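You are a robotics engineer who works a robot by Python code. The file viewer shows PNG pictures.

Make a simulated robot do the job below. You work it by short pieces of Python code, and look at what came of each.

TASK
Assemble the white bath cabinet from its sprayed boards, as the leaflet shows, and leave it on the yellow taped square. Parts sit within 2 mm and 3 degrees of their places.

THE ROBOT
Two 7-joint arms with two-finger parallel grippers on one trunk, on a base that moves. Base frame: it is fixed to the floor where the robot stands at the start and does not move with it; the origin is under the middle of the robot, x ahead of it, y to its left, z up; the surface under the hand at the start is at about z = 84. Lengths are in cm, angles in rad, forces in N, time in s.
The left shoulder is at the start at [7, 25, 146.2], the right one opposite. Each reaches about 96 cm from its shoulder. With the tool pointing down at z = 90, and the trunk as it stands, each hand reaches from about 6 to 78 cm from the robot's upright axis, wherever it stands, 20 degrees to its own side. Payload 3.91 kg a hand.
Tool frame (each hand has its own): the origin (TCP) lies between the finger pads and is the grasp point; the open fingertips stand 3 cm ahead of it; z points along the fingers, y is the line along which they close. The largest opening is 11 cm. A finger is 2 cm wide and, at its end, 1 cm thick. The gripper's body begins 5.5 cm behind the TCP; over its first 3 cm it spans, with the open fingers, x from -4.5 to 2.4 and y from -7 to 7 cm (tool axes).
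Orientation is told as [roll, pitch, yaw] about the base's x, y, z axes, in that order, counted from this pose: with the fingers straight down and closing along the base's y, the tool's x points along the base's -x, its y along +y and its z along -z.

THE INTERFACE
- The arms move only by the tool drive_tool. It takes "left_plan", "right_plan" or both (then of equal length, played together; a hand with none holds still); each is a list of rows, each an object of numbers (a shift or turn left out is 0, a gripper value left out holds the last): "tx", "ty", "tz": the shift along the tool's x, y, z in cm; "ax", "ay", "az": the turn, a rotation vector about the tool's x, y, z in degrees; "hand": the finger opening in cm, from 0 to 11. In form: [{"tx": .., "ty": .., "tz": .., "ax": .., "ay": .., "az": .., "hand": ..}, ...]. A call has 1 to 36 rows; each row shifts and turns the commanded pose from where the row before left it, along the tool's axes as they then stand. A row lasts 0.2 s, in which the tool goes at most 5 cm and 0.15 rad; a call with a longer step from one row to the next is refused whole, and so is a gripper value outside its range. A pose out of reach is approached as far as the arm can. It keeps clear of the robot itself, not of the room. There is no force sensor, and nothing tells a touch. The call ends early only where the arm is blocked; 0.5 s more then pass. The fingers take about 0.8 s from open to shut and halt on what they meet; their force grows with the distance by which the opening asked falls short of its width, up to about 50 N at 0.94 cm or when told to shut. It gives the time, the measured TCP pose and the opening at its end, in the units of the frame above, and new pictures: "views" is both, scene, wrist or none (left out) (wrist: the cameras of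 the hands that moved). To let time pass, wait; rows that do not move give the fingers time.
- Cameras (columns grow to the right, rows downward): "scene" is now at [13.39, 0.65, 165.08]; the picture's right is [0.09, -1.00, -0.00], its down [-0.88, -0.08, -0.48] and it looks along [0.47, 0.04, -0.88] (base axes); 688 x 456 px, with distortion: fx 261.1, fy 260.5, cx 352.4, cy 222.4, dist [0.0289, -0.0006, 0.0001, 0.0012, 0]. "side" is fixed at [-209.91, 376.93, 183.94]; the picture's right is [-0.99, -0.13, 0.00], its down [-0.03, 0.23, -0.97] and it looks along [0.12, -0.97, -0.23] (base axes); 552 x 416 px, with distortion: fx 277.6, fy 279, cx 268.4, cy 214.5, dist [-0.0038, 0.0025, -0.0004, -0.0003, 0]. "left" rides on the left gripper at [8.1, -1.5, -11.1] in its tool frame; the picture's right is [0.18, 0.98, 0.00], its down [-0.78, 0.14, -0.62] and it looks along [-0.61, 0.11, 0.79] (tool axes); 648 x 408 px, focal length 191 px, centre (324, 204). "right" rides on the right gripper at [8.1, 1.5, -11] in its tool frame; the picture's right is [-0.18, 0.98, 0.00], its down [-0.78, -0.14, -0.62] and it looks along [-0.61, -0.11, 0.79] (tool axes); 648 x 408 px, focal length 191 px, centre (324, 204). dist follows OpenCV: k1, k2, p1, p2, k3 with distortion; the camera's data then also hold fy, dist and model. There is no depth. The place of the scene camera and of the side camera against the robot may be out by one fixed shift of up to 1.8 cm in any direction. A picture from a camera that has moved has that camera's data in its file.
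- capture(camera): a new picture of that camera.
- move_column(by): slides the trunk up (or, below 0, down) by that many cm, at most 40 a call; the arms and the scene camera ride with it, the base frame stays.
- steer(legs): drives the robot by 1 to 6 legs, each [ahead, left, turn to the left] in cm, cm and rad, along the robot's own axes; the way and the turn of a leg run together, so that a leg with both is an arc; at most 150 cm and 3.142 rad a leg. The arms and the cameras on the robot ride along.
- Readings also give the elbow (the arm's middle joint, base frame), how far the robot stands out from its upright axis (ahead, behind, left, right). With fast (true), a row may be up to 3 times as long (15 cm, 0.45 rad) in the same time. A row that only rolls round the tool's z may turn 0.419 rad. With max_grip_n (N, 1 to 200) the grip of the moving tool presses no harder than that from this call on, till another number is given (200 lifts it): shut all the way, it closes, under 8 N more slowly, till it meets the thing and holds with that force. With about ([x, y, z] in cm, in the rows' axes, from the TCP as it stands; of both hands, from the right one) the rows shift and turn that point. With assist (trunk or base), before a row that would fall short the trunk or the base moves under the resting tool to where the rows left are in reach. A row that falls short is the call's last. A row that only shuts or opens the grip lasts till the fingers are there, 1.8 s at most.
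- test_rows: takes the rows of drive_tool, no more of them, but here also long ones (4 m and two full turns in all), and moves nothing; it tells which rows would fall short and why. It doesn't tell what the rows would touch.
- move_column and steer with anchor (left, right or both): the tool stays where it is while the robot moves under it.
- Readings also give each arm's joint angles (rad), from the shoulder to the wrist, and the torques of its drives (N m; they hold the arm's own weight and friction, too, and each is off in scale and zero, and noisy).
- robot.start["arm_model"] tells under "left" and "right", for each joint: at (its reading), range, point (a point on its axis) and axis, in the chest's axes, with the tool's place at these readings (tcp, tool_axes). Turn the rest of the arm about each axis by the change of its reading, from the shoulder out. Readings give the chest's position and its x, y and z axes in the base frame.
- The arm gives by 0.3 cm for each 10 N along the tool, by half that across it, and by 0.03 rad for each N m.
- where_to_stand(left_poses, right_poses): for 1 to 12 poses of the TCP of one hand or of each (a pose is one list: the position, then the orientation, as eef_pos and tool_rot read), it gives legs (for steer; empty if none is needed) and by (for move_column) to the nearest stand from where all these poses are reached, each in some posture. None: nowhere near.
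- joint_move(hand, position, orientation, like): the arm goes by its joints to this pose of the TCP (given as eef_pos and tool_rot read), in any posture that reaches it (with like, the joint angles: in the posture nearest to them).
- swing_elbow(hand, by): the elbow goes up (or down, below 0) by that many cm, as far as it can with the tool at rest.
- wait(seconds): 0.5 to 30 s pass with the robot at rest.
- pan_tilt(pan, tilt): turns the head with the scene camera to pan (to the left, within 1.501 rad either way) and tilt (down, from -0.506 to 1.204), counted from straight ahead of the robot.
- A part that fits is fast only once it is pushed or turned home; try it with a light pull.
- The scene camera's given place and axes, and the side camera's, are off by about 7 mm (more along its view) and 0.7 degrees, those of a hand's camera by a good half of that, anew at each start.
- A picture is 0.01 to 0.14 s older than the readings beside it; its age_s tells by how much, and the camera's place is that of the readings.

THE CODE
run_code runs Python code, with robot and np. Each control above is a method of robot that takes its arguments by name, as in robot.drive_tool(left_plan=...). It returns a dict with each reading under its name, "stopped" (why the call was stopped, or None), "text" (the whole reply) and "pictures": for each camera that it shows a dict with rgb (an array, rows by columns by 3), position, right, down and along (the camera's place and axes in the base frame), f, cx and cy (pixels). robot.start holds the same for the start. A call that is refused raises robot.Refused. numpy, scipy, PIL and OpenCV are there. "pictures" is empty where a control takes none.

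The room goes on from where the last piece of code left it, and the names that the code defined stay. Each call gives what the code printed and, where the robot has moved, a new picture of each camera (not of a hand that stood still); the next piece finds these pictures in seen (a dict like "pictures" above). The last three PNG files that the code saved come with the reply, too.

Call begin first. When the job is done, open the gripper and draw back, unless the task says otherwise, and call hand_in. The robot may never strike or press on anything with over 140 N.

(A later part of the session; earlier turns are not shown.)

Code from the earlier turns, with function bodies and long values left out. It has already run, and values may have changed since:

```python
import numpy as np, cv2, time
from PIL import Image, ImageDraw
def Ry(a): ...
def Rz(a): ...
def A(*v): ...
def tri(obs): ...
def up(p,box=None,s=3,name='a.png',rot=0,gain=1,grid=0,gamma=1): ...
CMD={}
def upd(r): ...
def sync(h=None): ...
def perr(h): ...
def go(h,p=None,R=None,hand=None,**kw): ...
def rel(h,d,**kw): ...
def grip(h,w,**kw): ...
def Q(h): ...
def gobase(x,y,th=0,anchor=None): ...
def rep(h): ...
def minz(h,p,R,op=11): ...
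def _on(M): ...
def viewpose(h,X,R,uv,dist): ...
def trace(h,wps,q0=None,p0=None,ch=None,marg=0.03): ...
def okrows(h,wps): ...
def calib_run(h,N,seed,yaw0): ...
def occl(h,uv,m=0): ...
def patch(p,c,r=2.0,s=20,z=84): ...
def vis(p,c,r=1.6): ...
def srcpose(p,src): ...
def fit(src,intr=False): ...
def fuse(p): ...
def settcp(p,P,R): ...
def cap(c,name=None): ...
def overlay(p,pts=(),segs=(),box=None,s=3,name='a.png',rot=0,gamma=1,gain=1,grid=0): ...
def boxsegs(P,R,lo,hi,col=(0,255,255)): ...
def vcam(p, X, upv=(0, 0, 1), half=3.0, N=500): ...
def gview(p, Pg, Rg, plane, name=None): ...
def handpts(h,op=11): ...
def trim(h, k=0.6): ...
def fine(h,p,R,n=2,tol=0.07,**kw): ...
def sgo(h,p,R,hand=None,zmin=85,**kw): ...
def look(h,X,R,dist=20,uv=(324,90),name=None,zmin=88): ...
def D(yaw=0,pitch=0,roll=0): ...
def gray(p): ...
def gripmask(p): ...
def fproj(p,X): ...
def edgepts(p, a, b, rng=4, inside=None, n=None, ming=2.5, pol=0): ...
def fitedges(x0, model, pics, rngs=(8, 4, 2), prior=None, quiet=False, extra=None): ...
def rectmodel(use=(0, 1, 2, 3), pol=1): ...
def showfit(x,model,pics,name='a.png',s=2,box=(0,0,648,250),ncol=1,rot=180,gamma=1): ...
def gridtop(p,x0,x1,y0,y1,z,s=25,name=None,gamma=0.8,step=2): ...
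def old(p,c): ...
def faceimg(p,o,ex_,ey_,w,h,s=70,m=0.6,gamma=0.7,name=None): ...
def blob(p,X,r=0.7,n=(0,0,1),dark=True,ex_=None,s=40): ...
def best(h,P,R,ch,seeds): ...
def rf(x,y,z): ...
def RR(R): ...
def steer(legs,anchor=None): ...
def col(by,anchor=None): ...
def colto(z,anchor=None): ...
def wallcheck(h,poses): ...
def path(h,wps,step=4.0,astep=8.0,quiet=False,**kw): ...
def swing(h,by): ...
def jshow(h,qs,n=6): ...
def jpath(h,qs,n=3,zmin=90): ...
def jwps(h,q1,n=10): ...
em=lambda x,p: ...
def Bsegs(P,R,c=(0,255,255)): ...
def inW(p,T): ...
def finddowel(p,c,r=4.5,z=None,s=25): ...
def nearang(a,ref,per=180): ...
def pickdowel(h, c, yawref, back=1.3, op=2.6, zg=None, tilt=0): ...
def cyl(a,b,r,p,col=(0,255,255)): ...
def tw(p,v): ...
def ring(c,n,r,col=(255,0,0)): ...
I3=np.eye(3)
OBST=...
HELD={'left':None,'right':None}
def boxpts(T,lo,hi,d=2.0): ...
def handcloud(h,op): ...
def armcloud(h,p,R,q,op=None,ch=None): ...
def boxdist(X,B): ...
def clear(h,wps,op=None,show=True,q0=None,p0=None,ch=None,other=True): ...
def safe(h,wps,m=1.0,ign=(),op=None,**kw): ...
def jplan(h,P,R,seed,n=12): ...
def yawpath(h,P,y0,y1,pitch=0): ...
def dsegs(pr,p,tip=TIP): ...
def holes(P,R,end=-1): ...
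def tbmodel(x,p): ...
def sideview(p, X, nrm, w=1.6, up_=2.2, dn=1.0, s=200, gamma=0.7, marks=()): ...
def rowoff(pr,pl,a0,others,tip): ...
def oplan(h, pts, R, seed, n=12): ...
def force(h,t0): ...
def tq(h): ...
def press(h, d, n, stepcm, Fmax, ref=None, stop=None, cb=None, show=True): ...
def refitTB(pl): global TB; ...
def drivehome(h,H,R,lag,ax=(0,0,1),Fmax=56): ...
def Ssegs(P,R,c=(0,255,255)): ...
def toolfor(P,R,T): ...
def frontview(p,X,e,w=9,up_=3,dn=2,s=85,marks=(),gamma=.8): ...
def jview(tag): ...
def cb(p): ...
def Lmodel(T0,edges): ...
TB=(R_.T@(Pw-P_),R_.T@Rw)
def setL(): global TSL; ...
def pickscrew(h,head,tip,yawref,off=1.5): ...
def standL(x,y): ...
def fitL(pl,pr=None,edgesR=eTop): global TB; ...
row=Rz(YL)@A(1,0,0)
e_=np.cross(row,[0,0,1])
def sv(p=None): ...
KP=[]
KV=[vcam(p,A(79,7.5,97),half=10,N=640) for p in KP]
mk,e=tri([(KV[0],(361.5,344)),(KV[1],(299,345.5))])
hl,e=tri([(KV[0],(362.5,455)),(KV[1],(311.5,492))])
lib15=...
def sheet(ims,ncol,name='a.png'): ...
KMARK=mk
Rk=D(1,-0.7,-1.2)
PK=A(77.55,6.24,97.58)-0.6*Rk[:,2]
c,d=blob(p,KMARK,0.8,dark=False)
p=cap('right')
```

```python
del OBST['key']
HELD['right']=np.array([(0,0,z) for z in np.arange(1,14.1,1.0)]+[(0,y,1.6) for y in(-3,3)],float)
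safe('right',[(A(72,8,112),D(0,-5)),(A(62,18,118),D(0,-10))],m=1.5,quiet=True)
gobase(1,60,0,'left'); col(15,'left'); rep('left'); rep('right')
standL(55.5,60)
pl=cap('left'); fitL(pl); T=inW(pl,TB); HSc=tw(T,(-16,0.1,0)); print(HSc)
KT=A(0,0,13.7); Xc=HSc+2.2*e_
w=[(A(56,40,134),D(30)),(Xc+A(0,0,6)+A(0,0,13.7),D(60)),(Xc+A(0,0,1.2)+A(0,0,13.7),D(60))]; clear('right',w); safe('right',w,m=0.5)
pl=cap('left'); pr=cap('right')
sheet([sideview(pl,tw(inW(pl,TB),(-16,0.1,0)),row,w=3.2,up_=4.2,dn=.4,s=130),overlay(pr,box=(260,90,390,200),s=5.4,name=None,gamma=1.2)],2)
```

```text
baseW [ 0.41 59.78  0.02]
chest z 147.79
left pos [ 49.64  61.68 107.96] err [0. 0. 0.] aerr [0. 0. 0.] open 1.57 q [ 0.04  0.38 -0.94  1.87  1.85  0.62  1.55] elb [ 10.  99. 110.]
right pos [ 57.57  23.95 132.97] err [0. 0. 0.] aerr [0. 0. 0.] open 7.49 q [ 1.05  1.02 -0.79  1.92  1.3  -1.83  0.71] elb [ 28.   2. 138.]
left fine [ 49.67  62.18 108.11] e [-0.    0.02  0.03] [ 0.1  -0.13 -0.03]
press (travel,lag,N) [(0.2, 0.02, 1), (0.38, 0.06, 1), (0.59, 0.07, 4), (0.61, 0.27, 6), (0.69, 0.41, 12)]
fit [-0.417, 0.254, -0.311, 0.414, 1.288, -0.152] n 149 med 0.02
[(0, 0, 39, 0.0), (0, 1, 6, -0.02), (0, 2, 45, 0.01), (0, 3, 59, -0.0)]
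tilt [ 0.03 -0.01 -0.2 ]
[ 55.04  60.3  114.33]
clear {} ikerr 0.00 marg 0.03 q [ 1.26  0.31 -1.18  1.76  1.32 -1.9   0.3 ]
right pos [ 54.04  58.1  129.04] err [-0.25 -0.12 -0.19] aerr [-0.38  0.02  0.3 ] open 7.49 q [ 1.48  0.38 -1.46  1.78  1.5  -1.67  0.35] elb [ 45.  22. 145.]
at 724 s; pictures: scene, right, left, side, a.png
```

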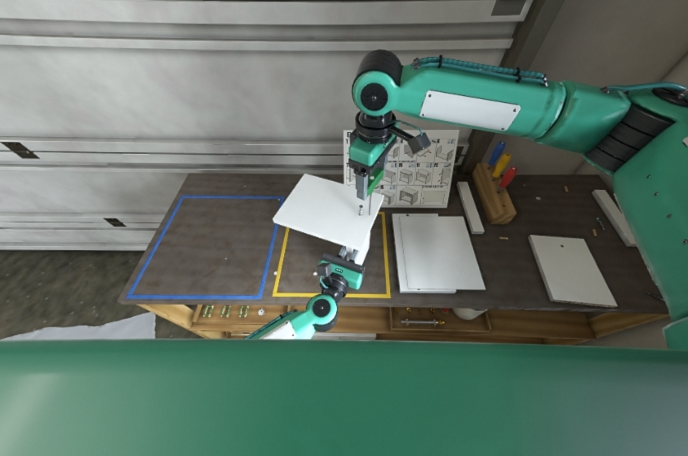

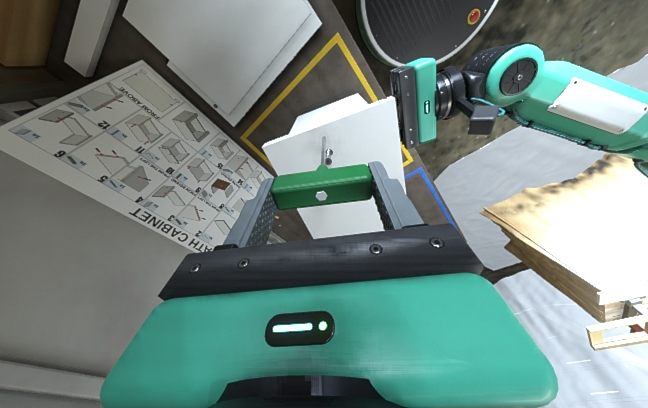

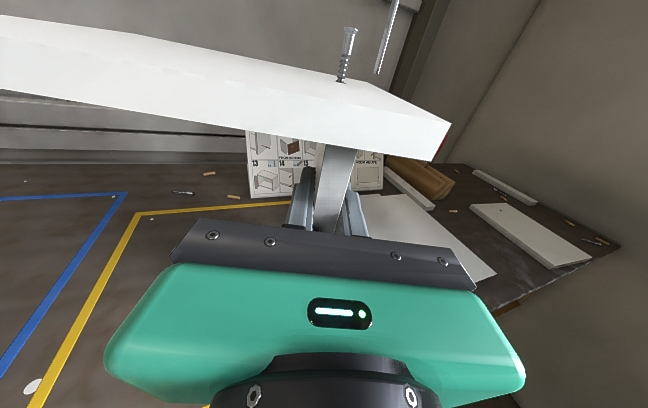

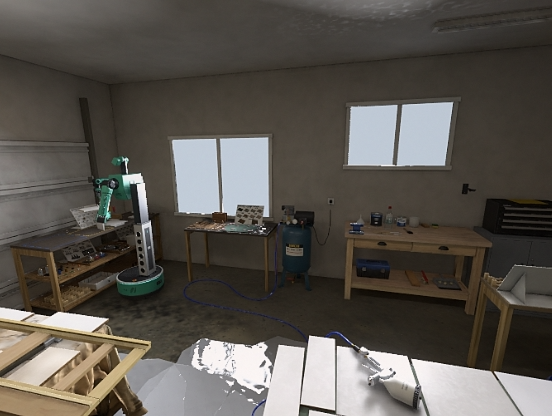

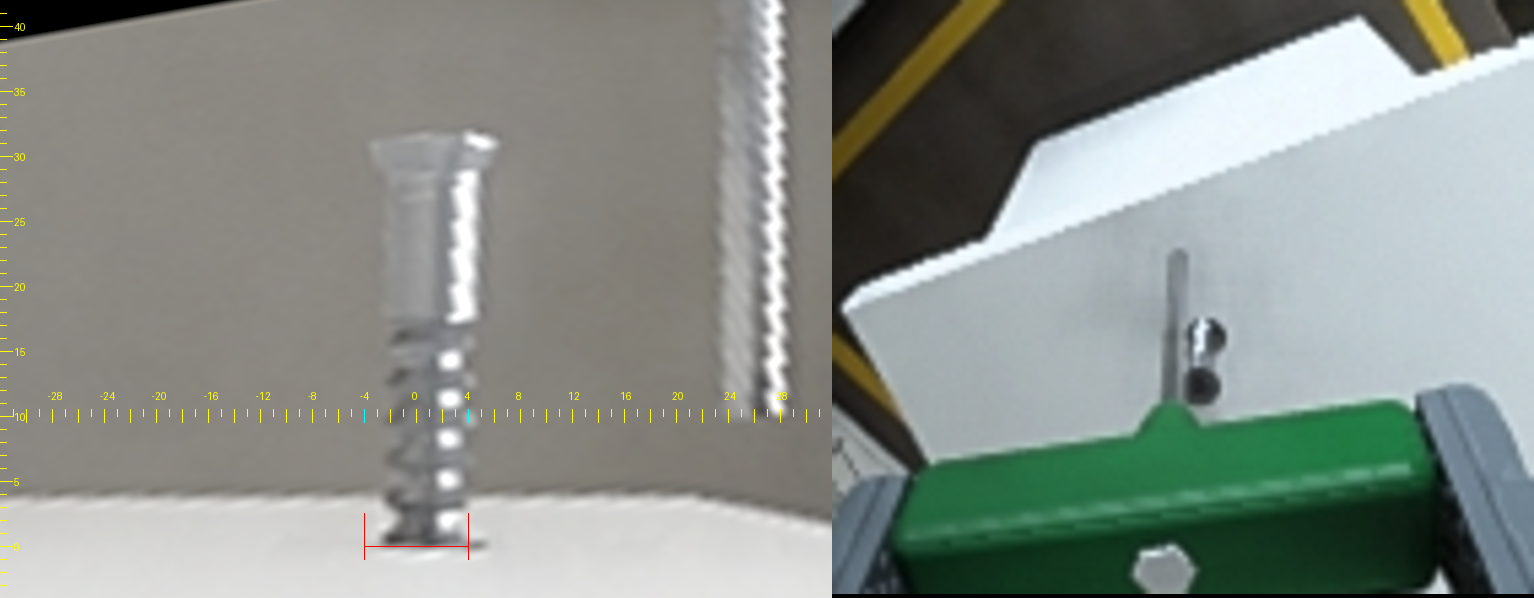

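```python
pl=cap('left'); pr=cap('right'); sync('right') if False else None
rep('right'); print(CMD['right'][0], pr['tcp'][0], KT, HSc, row, e_)
print(pl['position'])
tip=tw(pr,KT); print('tip',tip,(tip-HSc)@e_,(tip-HSc)@row)
im1=sideview(pl,HSc,row,w=3.5,up_=4.5,dn=.4,s=120)
im2=up(pl,s=1.5,name=None,rot=180); im3=up(pr,s=1.5,name=None)
sheet([im1,im2,im3],2)
```

```text
right pos [ 54.04  58.1  129.04] err [-0.25 -0.12 -0.19] aerr [-0.38  0.02  0.3 ] open 7.49 q [ 1.48  0.38 -1.46  1.78  1.5  -1.67  0.35] elb [ 45.  22. 145.]
[ 54.29  58.23 129.23] [ 54.12  58.07 129.01] [ 0.   0.  13.7] [ 55.04  60.3  114.33] [ 0.94 -0.34  0.  ] [-0.34 -0.94  0.  ]
[ 39.3   67.69 115.48]
tip [ 54.12  57.97 115.31] 2.503103887458812 -0.06618985308246896
at 724 s; pictures: a.png
```

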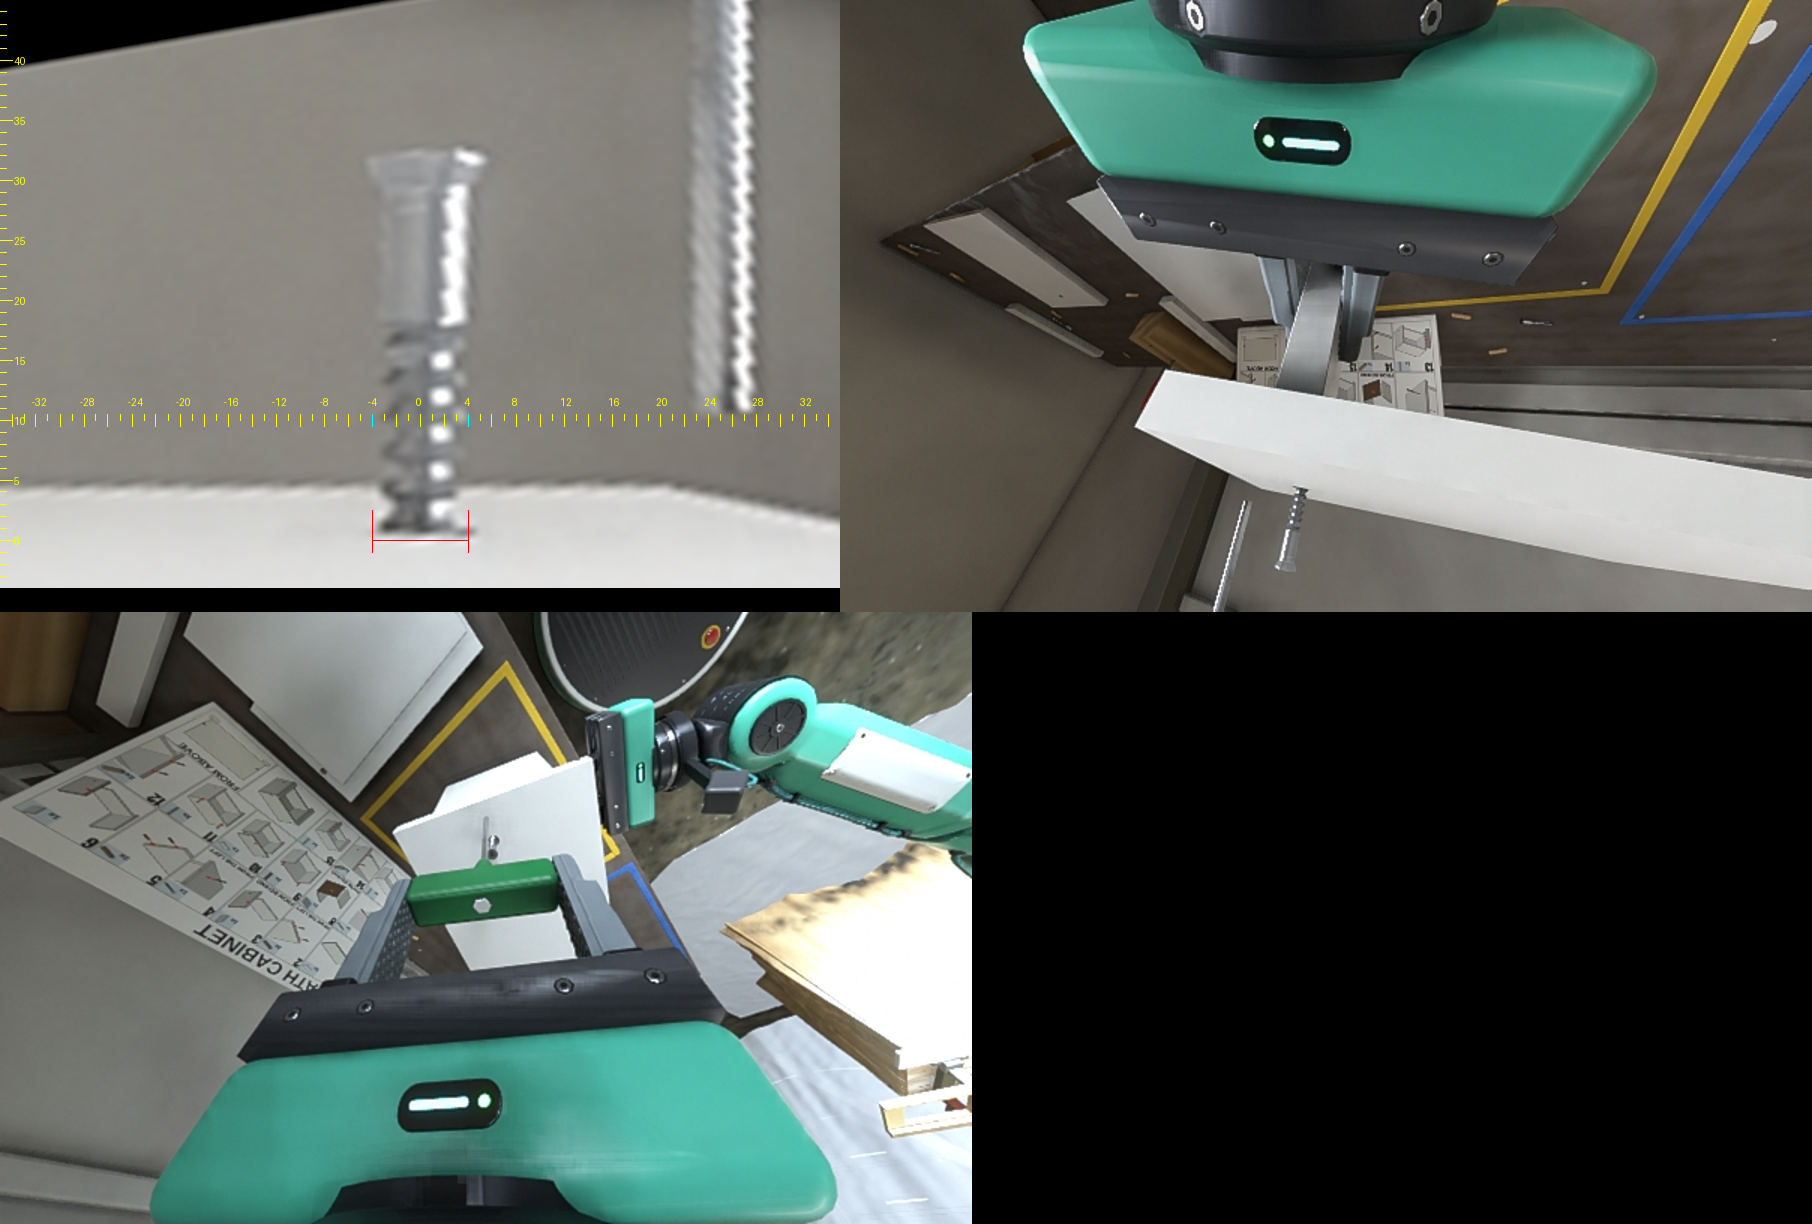

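```python
def rollto(h,ang,stepdeg=20,dz=0):
    # pure roll about tool z by ang degrees (positive = clockwise seen from behind the tool)
    n=max(1,int(np.ceil(abs(ang)/stepdeg))); P,R=CMD[h]
    rows=[dict(az=float(ang/n)) for i in range(n)]
    r=upd(robot.drive_tool(**{h+'_plan':rows})); CMD[h]=(P,R@Rz(ang))
    if r.get('stopped') or 'short' in r['text']:
        print(r['text'][-400:]); rep(h); raise RuntimeError('stopped')
    return r
print(OBST.keys())
Pk=CMD['right'][0].copy()
clear('right',[(Pk,D(y)) for y in(120,180,230)]); clear('right',[(Pk,D(y)) for y in(0,-70)])
KC=[];ims=[]
def keyview():
    pl=cap('left'); pr=cap('right'); tip=tw(pr,KT); KC.append((pl,pr))
    print('q',Q('right'),'tip e,row,z',np.round([(tip-HSc)@e_,(tip-HSc)@row,tip[2]-HSc[2]],3),'aerr',perr('right')[1])
    return sideview(pl,tip,row,w=.8,up_=1.5,dn=.3,s=200)
ims.append(keyview())
for a in(-90,-80,260,40):
    rollto('right',a); ims.append(keyview())
sheet(ims,5)
```

```text
dict_keys(['bench', 'wall', 'rear', 'block', 'tools', 'leaf', 'stack', 'topback'])
clear {} ikerr 0.00 marg 0.35 q [ 1.52  0.38 -1.5   1.76  1.53 -1.63 -2.63]
clear {} ikerr 0.00 marg 0.30 q [ 1.43  0.37 -1.4   1.76  1.47 -1.71  2.6 ]
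q [ 1.48  0.38 -1.46  1.78  1.5  -1.67  0.35] tip e,row,z [ 2.5  -0.07  0.99] aerr [-0.38  0.02  0.3 ]
q [ 1.49  0.37 -1.47  1.78  1.5  -1.66 -1.21] tip e,row,z [ 2.21 -0.16  1.12] aerr [-0.23 -0.06 -0.09]
q [ 1.5   0.38 -1.5   1.78  1.51 -1.64 -2.61] tip e,row,z [ 2.41 -0.18  1.07] aerr [-0.47 -0.2  -0.1 ]
q [ 1.41  0.36 -1.37  1.78  1.44 -1.74  1.92] tip e,row,z [ 2.22 -0.26  1.16] aerr [-0.02  0.08  0.11]
q [ 1.38  0.36 -1.35  1.78  1.42 -1.76  2.61] tip e,row,z [ 2.25 -0.08  1.05] aerr [-0.09 -0.09  0.47]
at 731 s; pictures: scene, right, left, side, a.png
```

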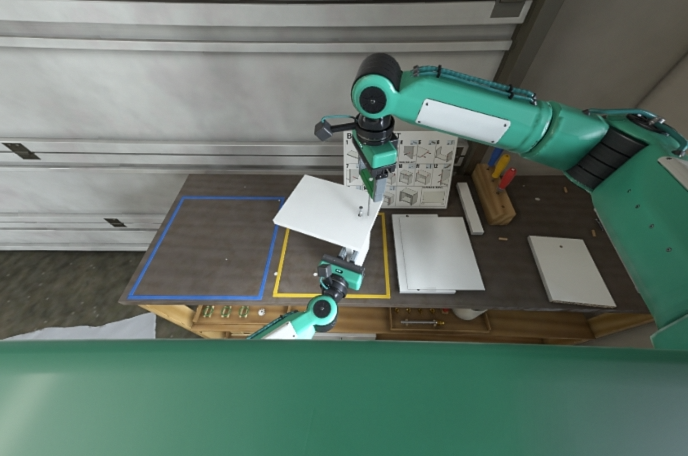

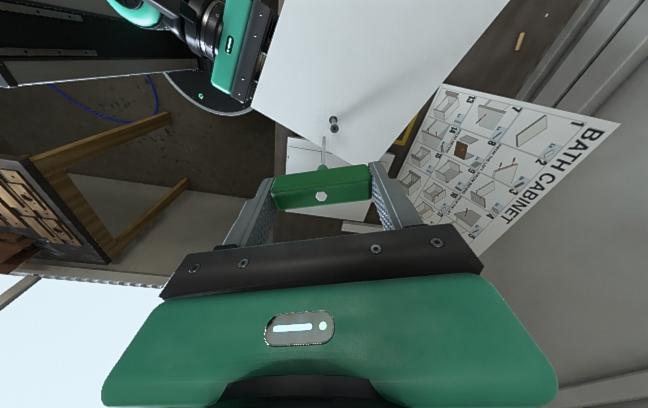

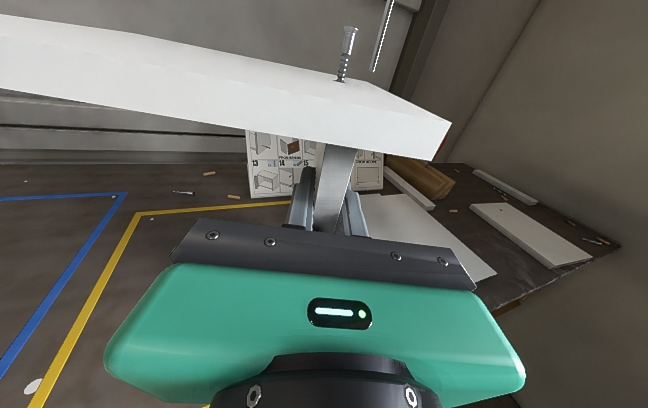

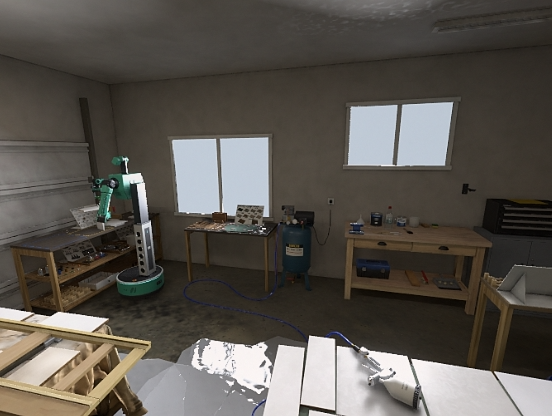

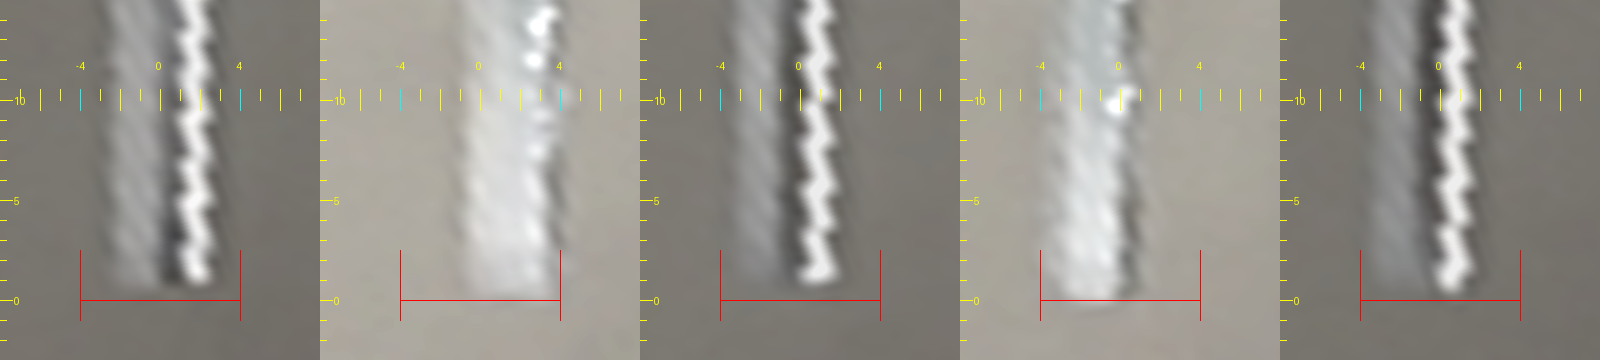

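```python
KT=A(0.05,0.12,13.68)
rel('right',(0,0,3.3),quiet=True); rollto('right',-300)
HEAD=HSc+0.07*e_+A(0,0,3.15)
def keypose(X,yaw,Rb=None):
    R=D(yaw); return np.array(X,float)-R@KT,R
pr=fine('right',*keypose(HEAD+A(0,0,0.45),230),step=1)
def kview(H=None,half=1.6):
    H=HEAD if H is None else H
    pl=cap('left'); pr=cap('right'); tip=tw(pr,KT)
    print('tip-HEAD e,row,z',np.round([(tip-H)@e_,(tip-H)@row,tip[2]-H[2]],3))
    v=vcam(pr,H,half=half,N=480)
    return [sideview(pl,H,row,w=1.2,up_=1.0,dn=1.4,s=200),overlay(v,pts=[H,tip],s=1,name=None,gamma=1.2)]
sheet(kview(),2)
```

```text
right fine [ 54.95  60.29 131.58] e [ 0.06  0.02 -0.03] [-0.19  0.39  0.07]
tip-HEAD e,row,z [ 0.04 -0.03  0.42]
at 737 s; pictures: scene, right, side, a.png
```

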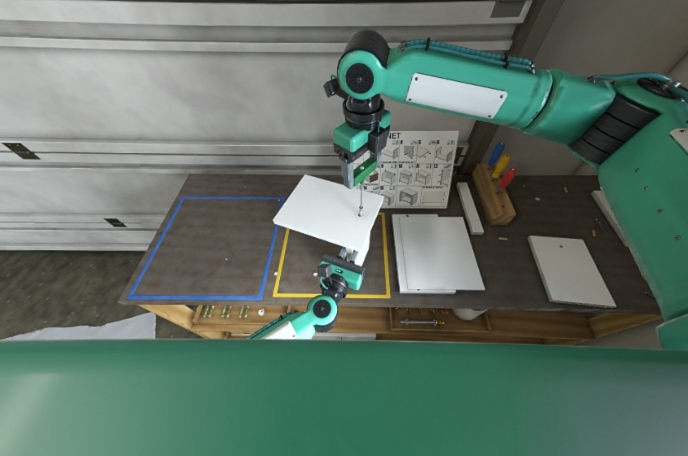

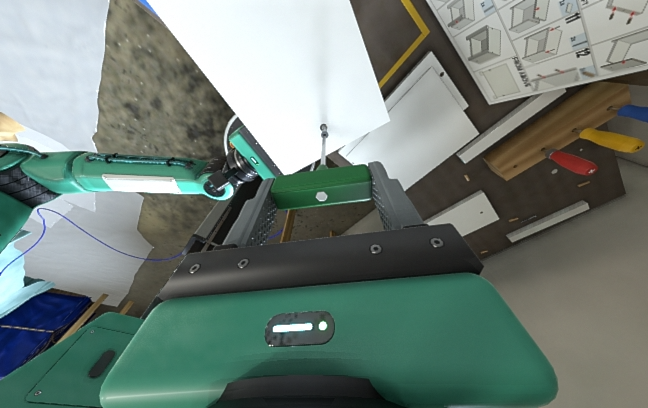

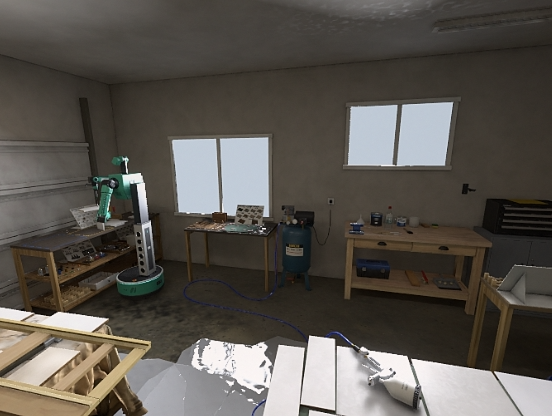

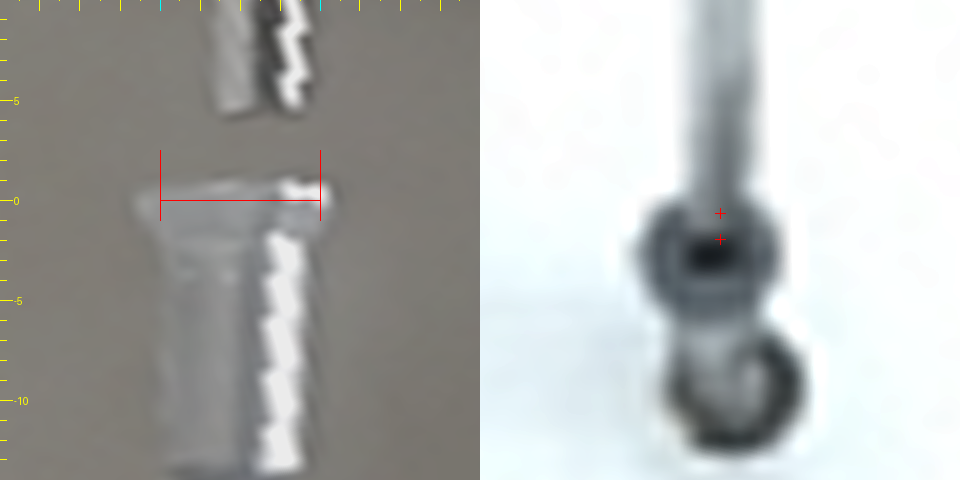

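```python
HEAD=HEAD-0.035*e_+0.11*row
rel('right',-0.14*e_+0.14*row+A(0,0,-0.15),quiet=True)
sheet(kview(),2); rep('right')
```

```text
tip-HEAD e,row,z [-0.    0.03  0.28]
right pos [ 55.08  60.32 131.48] err [ 0.01 -0.03  0.02] aerr [-0.15  0.35  0.08] open 7.49 q [ 1.5   0.32 -1.43  1.71  1.52 -1.7  -2.62] elb [ 46.  25. 146.]
at 738 s; pictures: scene, side, a.png
```

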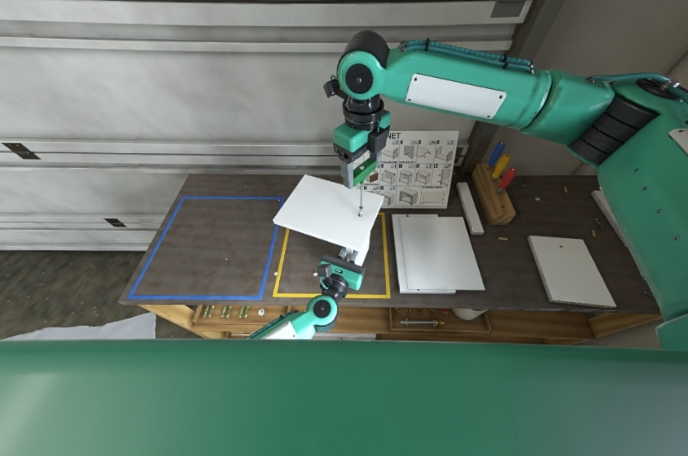

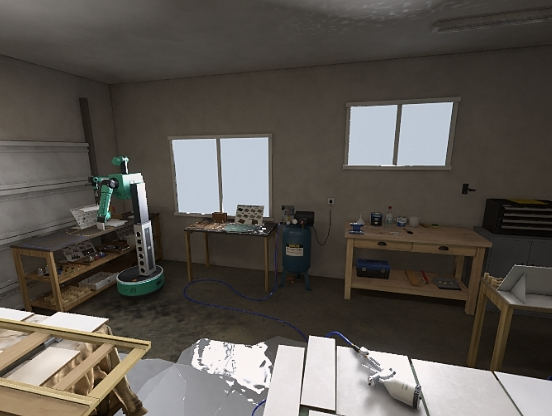

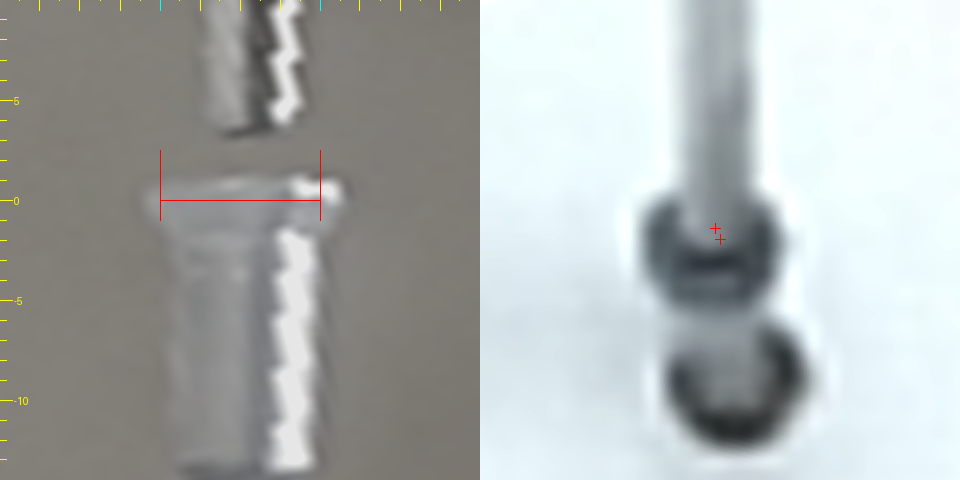

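```python
rel('right',-0.05*e_+0.04*row,quiet=True)
T0K=tq('right')
log=press('right',(0,0,-1),5,0.17,5)
sheet(kview(),2); rep('right')
```

```text
press (travel,lag,N) [(0.1, 0.07, 0), (0.21, 0.13, 0), (0.51, 0.0, 0), (0.52, 0.16, -1), (0.55, 0.3, 2)]
tip-HEAD e,row,z [-0.02 -0.12 -0.26]
right pos [ 54.96  60.35 130.89] err [-0.17 -0.04  0.28] aerr [-0.15  0.35  0.08] open 7.49 q [ 1.49  0.32 -1.44  1.71  1.51 -1.7  -2.62] elb [ 46.  24. 146.]
at 741 s; pictures: scene, right, side, a.png
```

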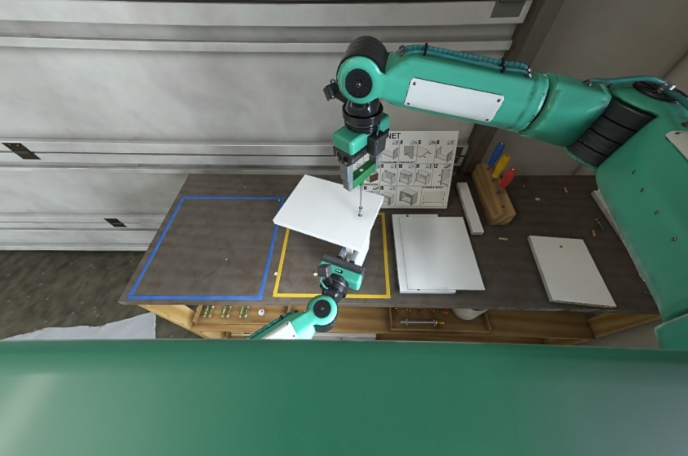

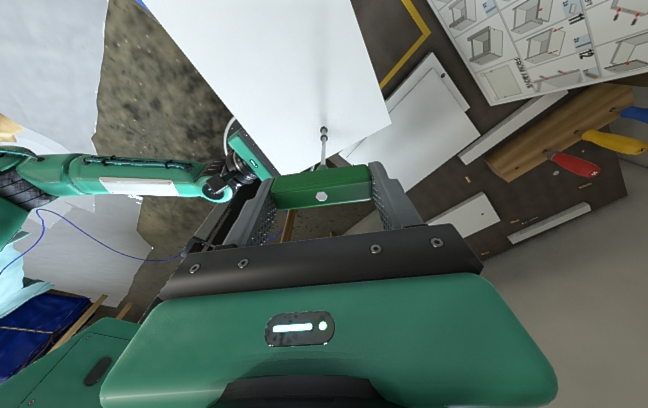

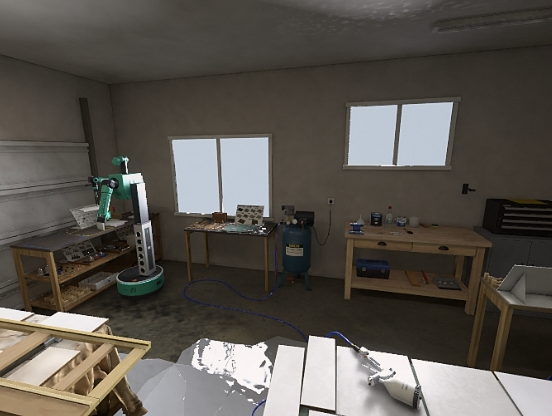

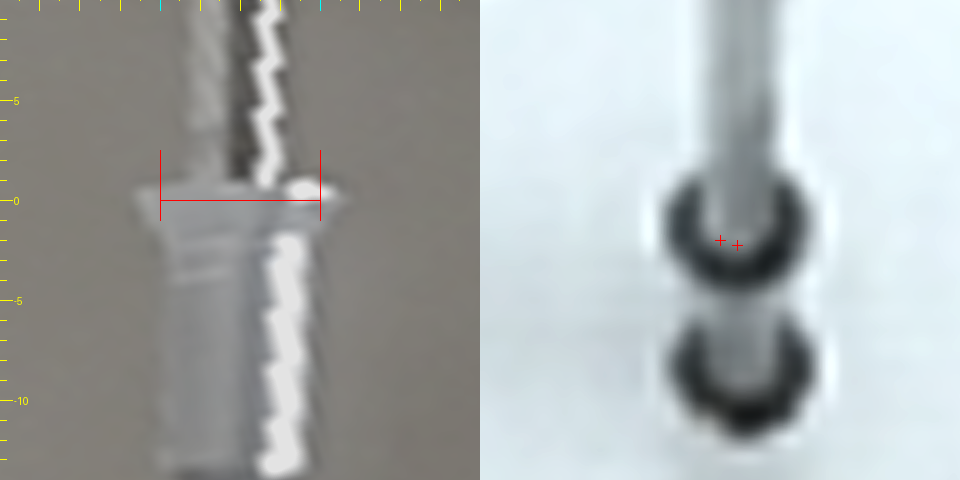

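```python
AX=HSc+0.035*e_+0.0*row
def turnkey(y0,y1,z0,z1,n=None,AXp=None):
    AXp=AX if AXp is None else AXp
    n=n or int(np.ceil(abs(y1-y0)/8.4))
    w=[keypose(A(AXp[0],AXp[1],z0+(z1-z0)*t),y0+(y1-y0)*t) for t in np.linspace(0,1,n+1)[1:]]
    return path('right',w,astep=8.5,quiet=True)
def kstat(tag=''):
    pr=cap('right'); tip=tw(pr,KT); ct=tw(CMD['right'],KT); dt=tq('right')-T0K
    print(tag,'tip e,row,z',np.round([(tip-HSc)@e_,(tip-HSc)@row,tip[2]-HSc[2]],2),'lag %.2f'%(tip[2]-ct[2]),'aerr',perr('right')[1],'t7 %.2f'%dt[6],'F',force('right',T0K).round(0),'j7 %.2f'%Q('right')[6])
    return tip,pr
def sv2():
    pl=cap('left'); return sideview(pl,tw(inW(pl,TB),(-16,0.1,0)),row,w=1.0,up_=3.8,dn=.4,s=100)
ims=[sv2()]; tip,_=kstat()
z0=tip[2]-0.45
go('right',*keypose(A(AX[0],AX[1],z0),230),quiet=True); kstat()
for k in range(3):
    turnkey(230-100*k,130-100*k,z0-0.08*k,z0-0.08*(k+1)); kstat(); ims.append(sv2())
sheet(ims,4)
```

```text
tip e,row,z [ 0.02 -0.01  2.89] lag 0.29 aerr [-0.15  0.35  0.08] t7 -0.01 F [-2. -2. -2.] j7 -2.62
 tip e,row,z [ 0.07 -0.11  2.88] lag 0.44 aerr [-0.02  0.24  0.08] t7 0.05 F [-2. -2. -6.] j7 -2.62
 tip e,row,z [-0.04  0.05  2.75] lag 0.39 aerr [0.01 0.08 0.26] t7 0.14 F [-2.  0. -9.] j7 -0.88
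 tip e,row,z [-0.09  0.03  2.71] lag 0.43 aerr [0.06 0.24 0.56] t7 0.26 F [ -1.  -0. -10.] j7 0.84
 tip e,row,z [-0.09 -0.08  2.65] lag 0.46 aerr [ 0.31 -0.01  0.75] t7 0.26 F [ -1.  -1. -10.] j7 2.60
at 749 s; pictures: scene, right, side, a.png
```

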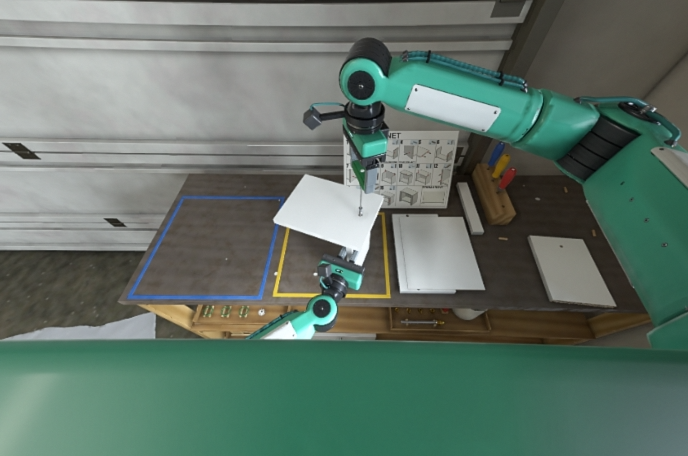

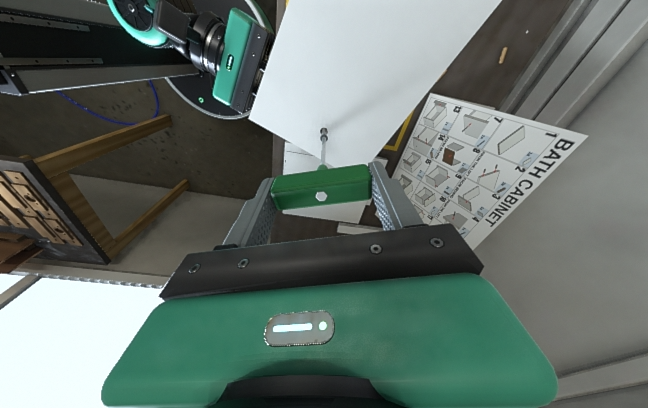

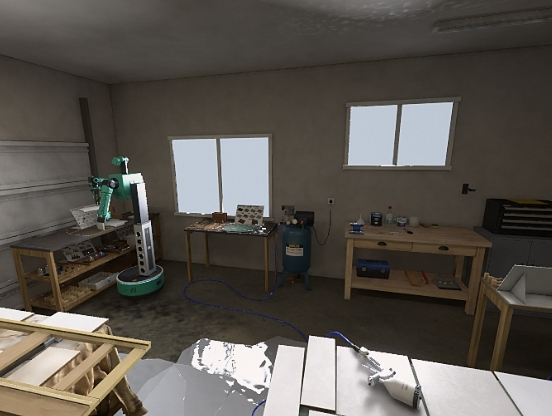

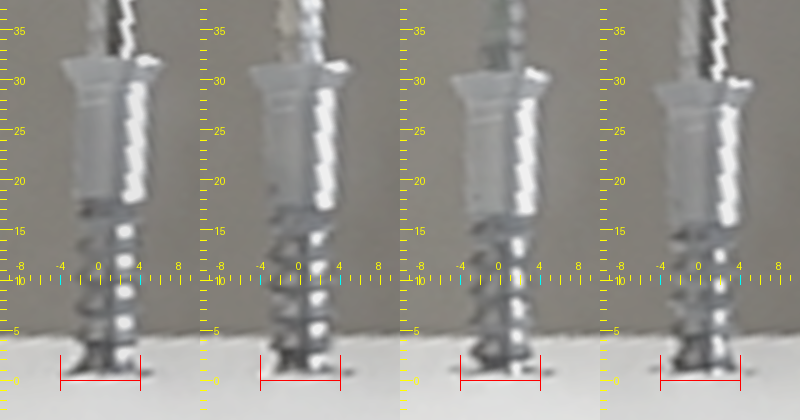

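```python
ZK=tw(cap('right'),KT)[2]   # tip height when engaged
def reenter(zk,y0=232,yprev=-70):
    # out of the socket, wind back, in again
    go('right',*keypose(A(AX[0],AX[1],zk-0.1),yprev+2),quiet=True)
    go('right',*keypose(A(AX[0],AX[1],zk+0.9),yprev+2),step=0.5,quiet=True)
    rollto('right',-(y0-yprev-2))
    P,R=keypose(A(AX[0],AX[1],zk+0.55),y0); go('right',P,R,quiet=True)
    for i in range(2):
        e=tw(cap('right'),KT)-A(AX[0],AX[1],zk+0.55)
        if np.linalg.norm(e[:2])<0.06: break
        CMD['right']=(CMD['right'][0]+0.7*e,CMD['right'][1]); go('right',P,R,quiet=True)
    go('right',*keypose(A(AX[0],AX[1],zk-0.42),y0),step=0.25,quiet=True)
    tip,pr=kstat('in ')
    return tip[2]-zk
def stroke(y0=232,y1=-70):
    global ZK
    turnkey(y0,y1,ZK-0.42,ZK-0.42-0.3*(y0-y1)/360); tip,pr=kstat('end'); d=ZK-tip[2]; ZK=tip[2]; return d
ims=[]
for k in range(2):
    d=reenter(ZK); ims.append(sv2())
    if d>0.15: print('not in',d); break
    print('sank',stroke()); ims.append(sv2())
sheet(ims,4)
```

```text
in  tip e,row,z [ 0.11 -0.07  2.91] lag 0.68 aerr [ 0.3  -0.09 -0.15] t7 -0.02 F [  0.  -1. -19.] j7 -2.65
not in 0.25559529137176185
at 756 s; pictures: scene, right, left, side, a.png
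```

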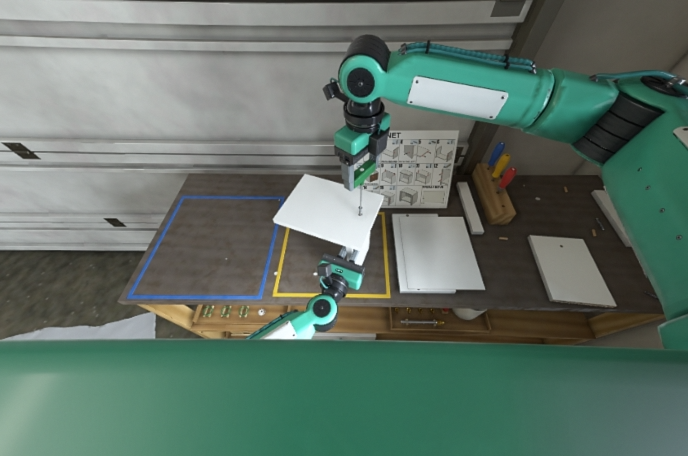

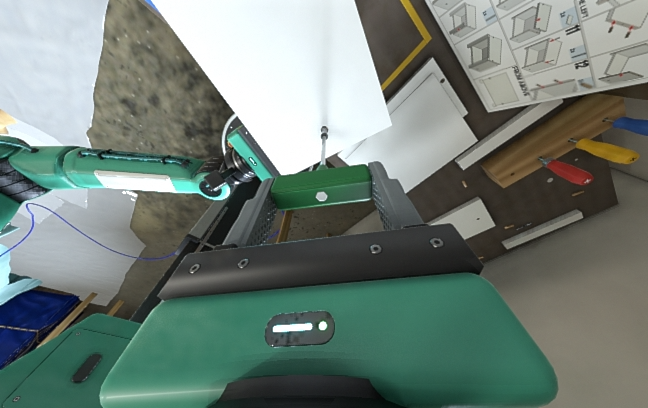

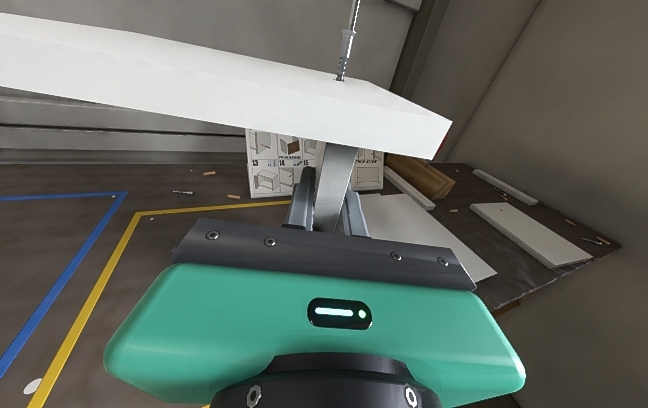

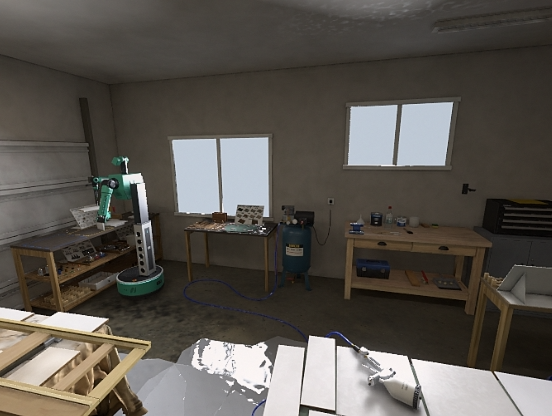

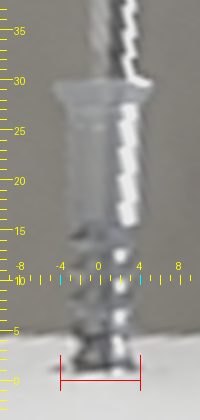

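```python
rel('right',(0,0,0.45),quiet=True); kstat()
HEAD=A(AX[0],AX[1],ZK+0.28)
sheet(kview(HEAD),2)
```

```text
tip e,row,z [ 0.12 -0.07  2.91] lag 0.23 aerr [ 0.37  0.   -0.15] t7 0.06 F [-2. -3. -4.] j7 -2.65
tip-HEAD e,row,z [ 0.09 -0.07 -0.02]
at 756 s; pictures: scene, left, side, a.png
```

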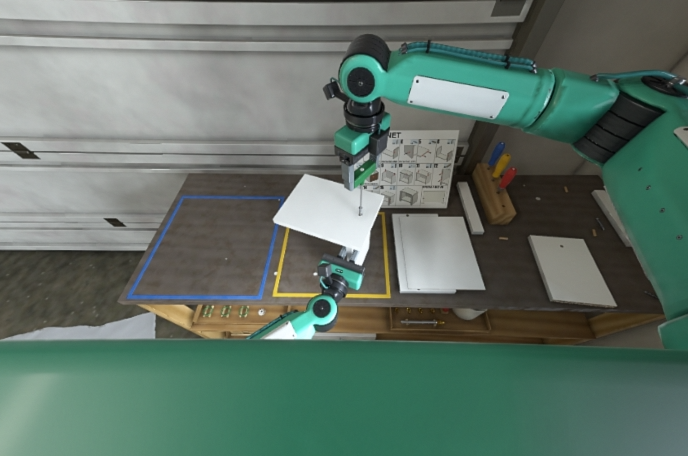

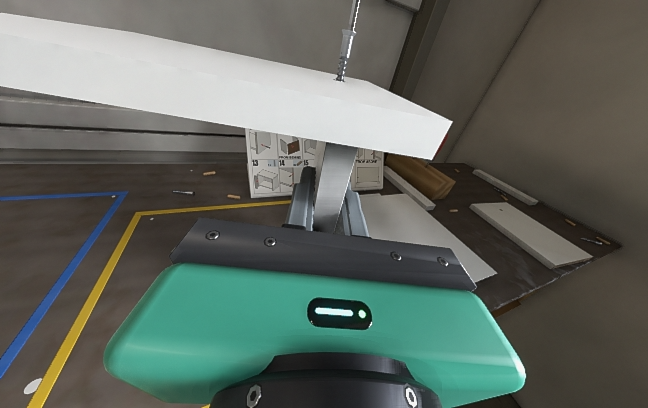

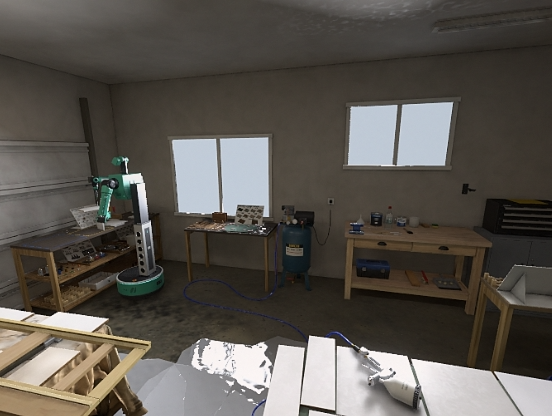

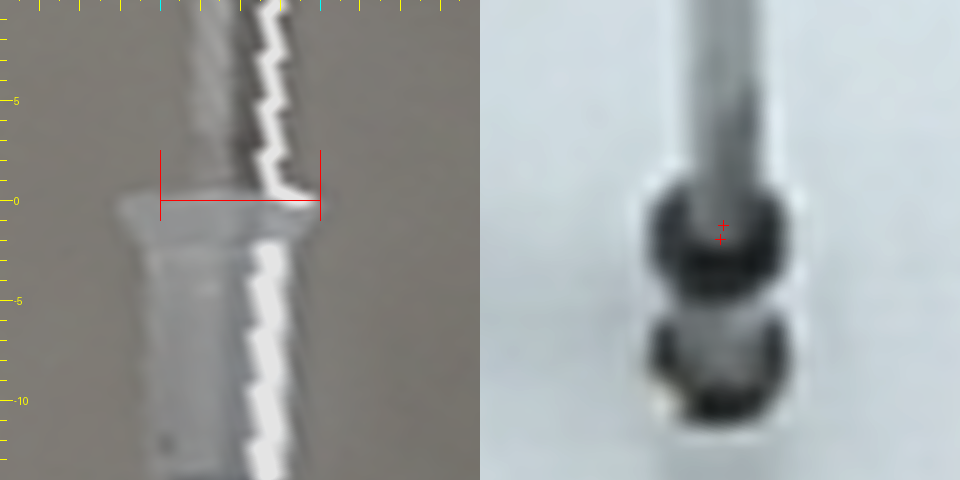

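```python
def wiggle(zk,y0,r=0.24,lag=0.12,n=24):
    w=[keypose(A(AX[0]+r*min(1,1.6*t)*np.cos(4*np.pi*t),AX[1]+r*min(1,1.6*t)*np.sin(4*np.pi*t),zk-lag),y0+2*np.sin(6*np.pi*t)) for t in np.linspace(0,1,n+1)[1:]]
    w+=[keypose(A(AX[0],AX[1],zk-0.42),y0)]
    path('right',w,quiet=True); tip,pr=kstat('wig'); return tip[2]-zk
print(wiggle(ZK,232))
sheet(kview(HEAD),2)
```

```text
wig tip e,row,z [ 0.08 -0.03  2.93] lag 0.69 aerr [-0.03 -0.13  0.02] t7 -0.05 F [  0.  -0. -15.] j7 -2.65
0.27335614689127397
tip-HEAD e,row,z [ 0.04 -0.03 -0.01]
at 762 s; pictures: scene, left, side, a.png
```

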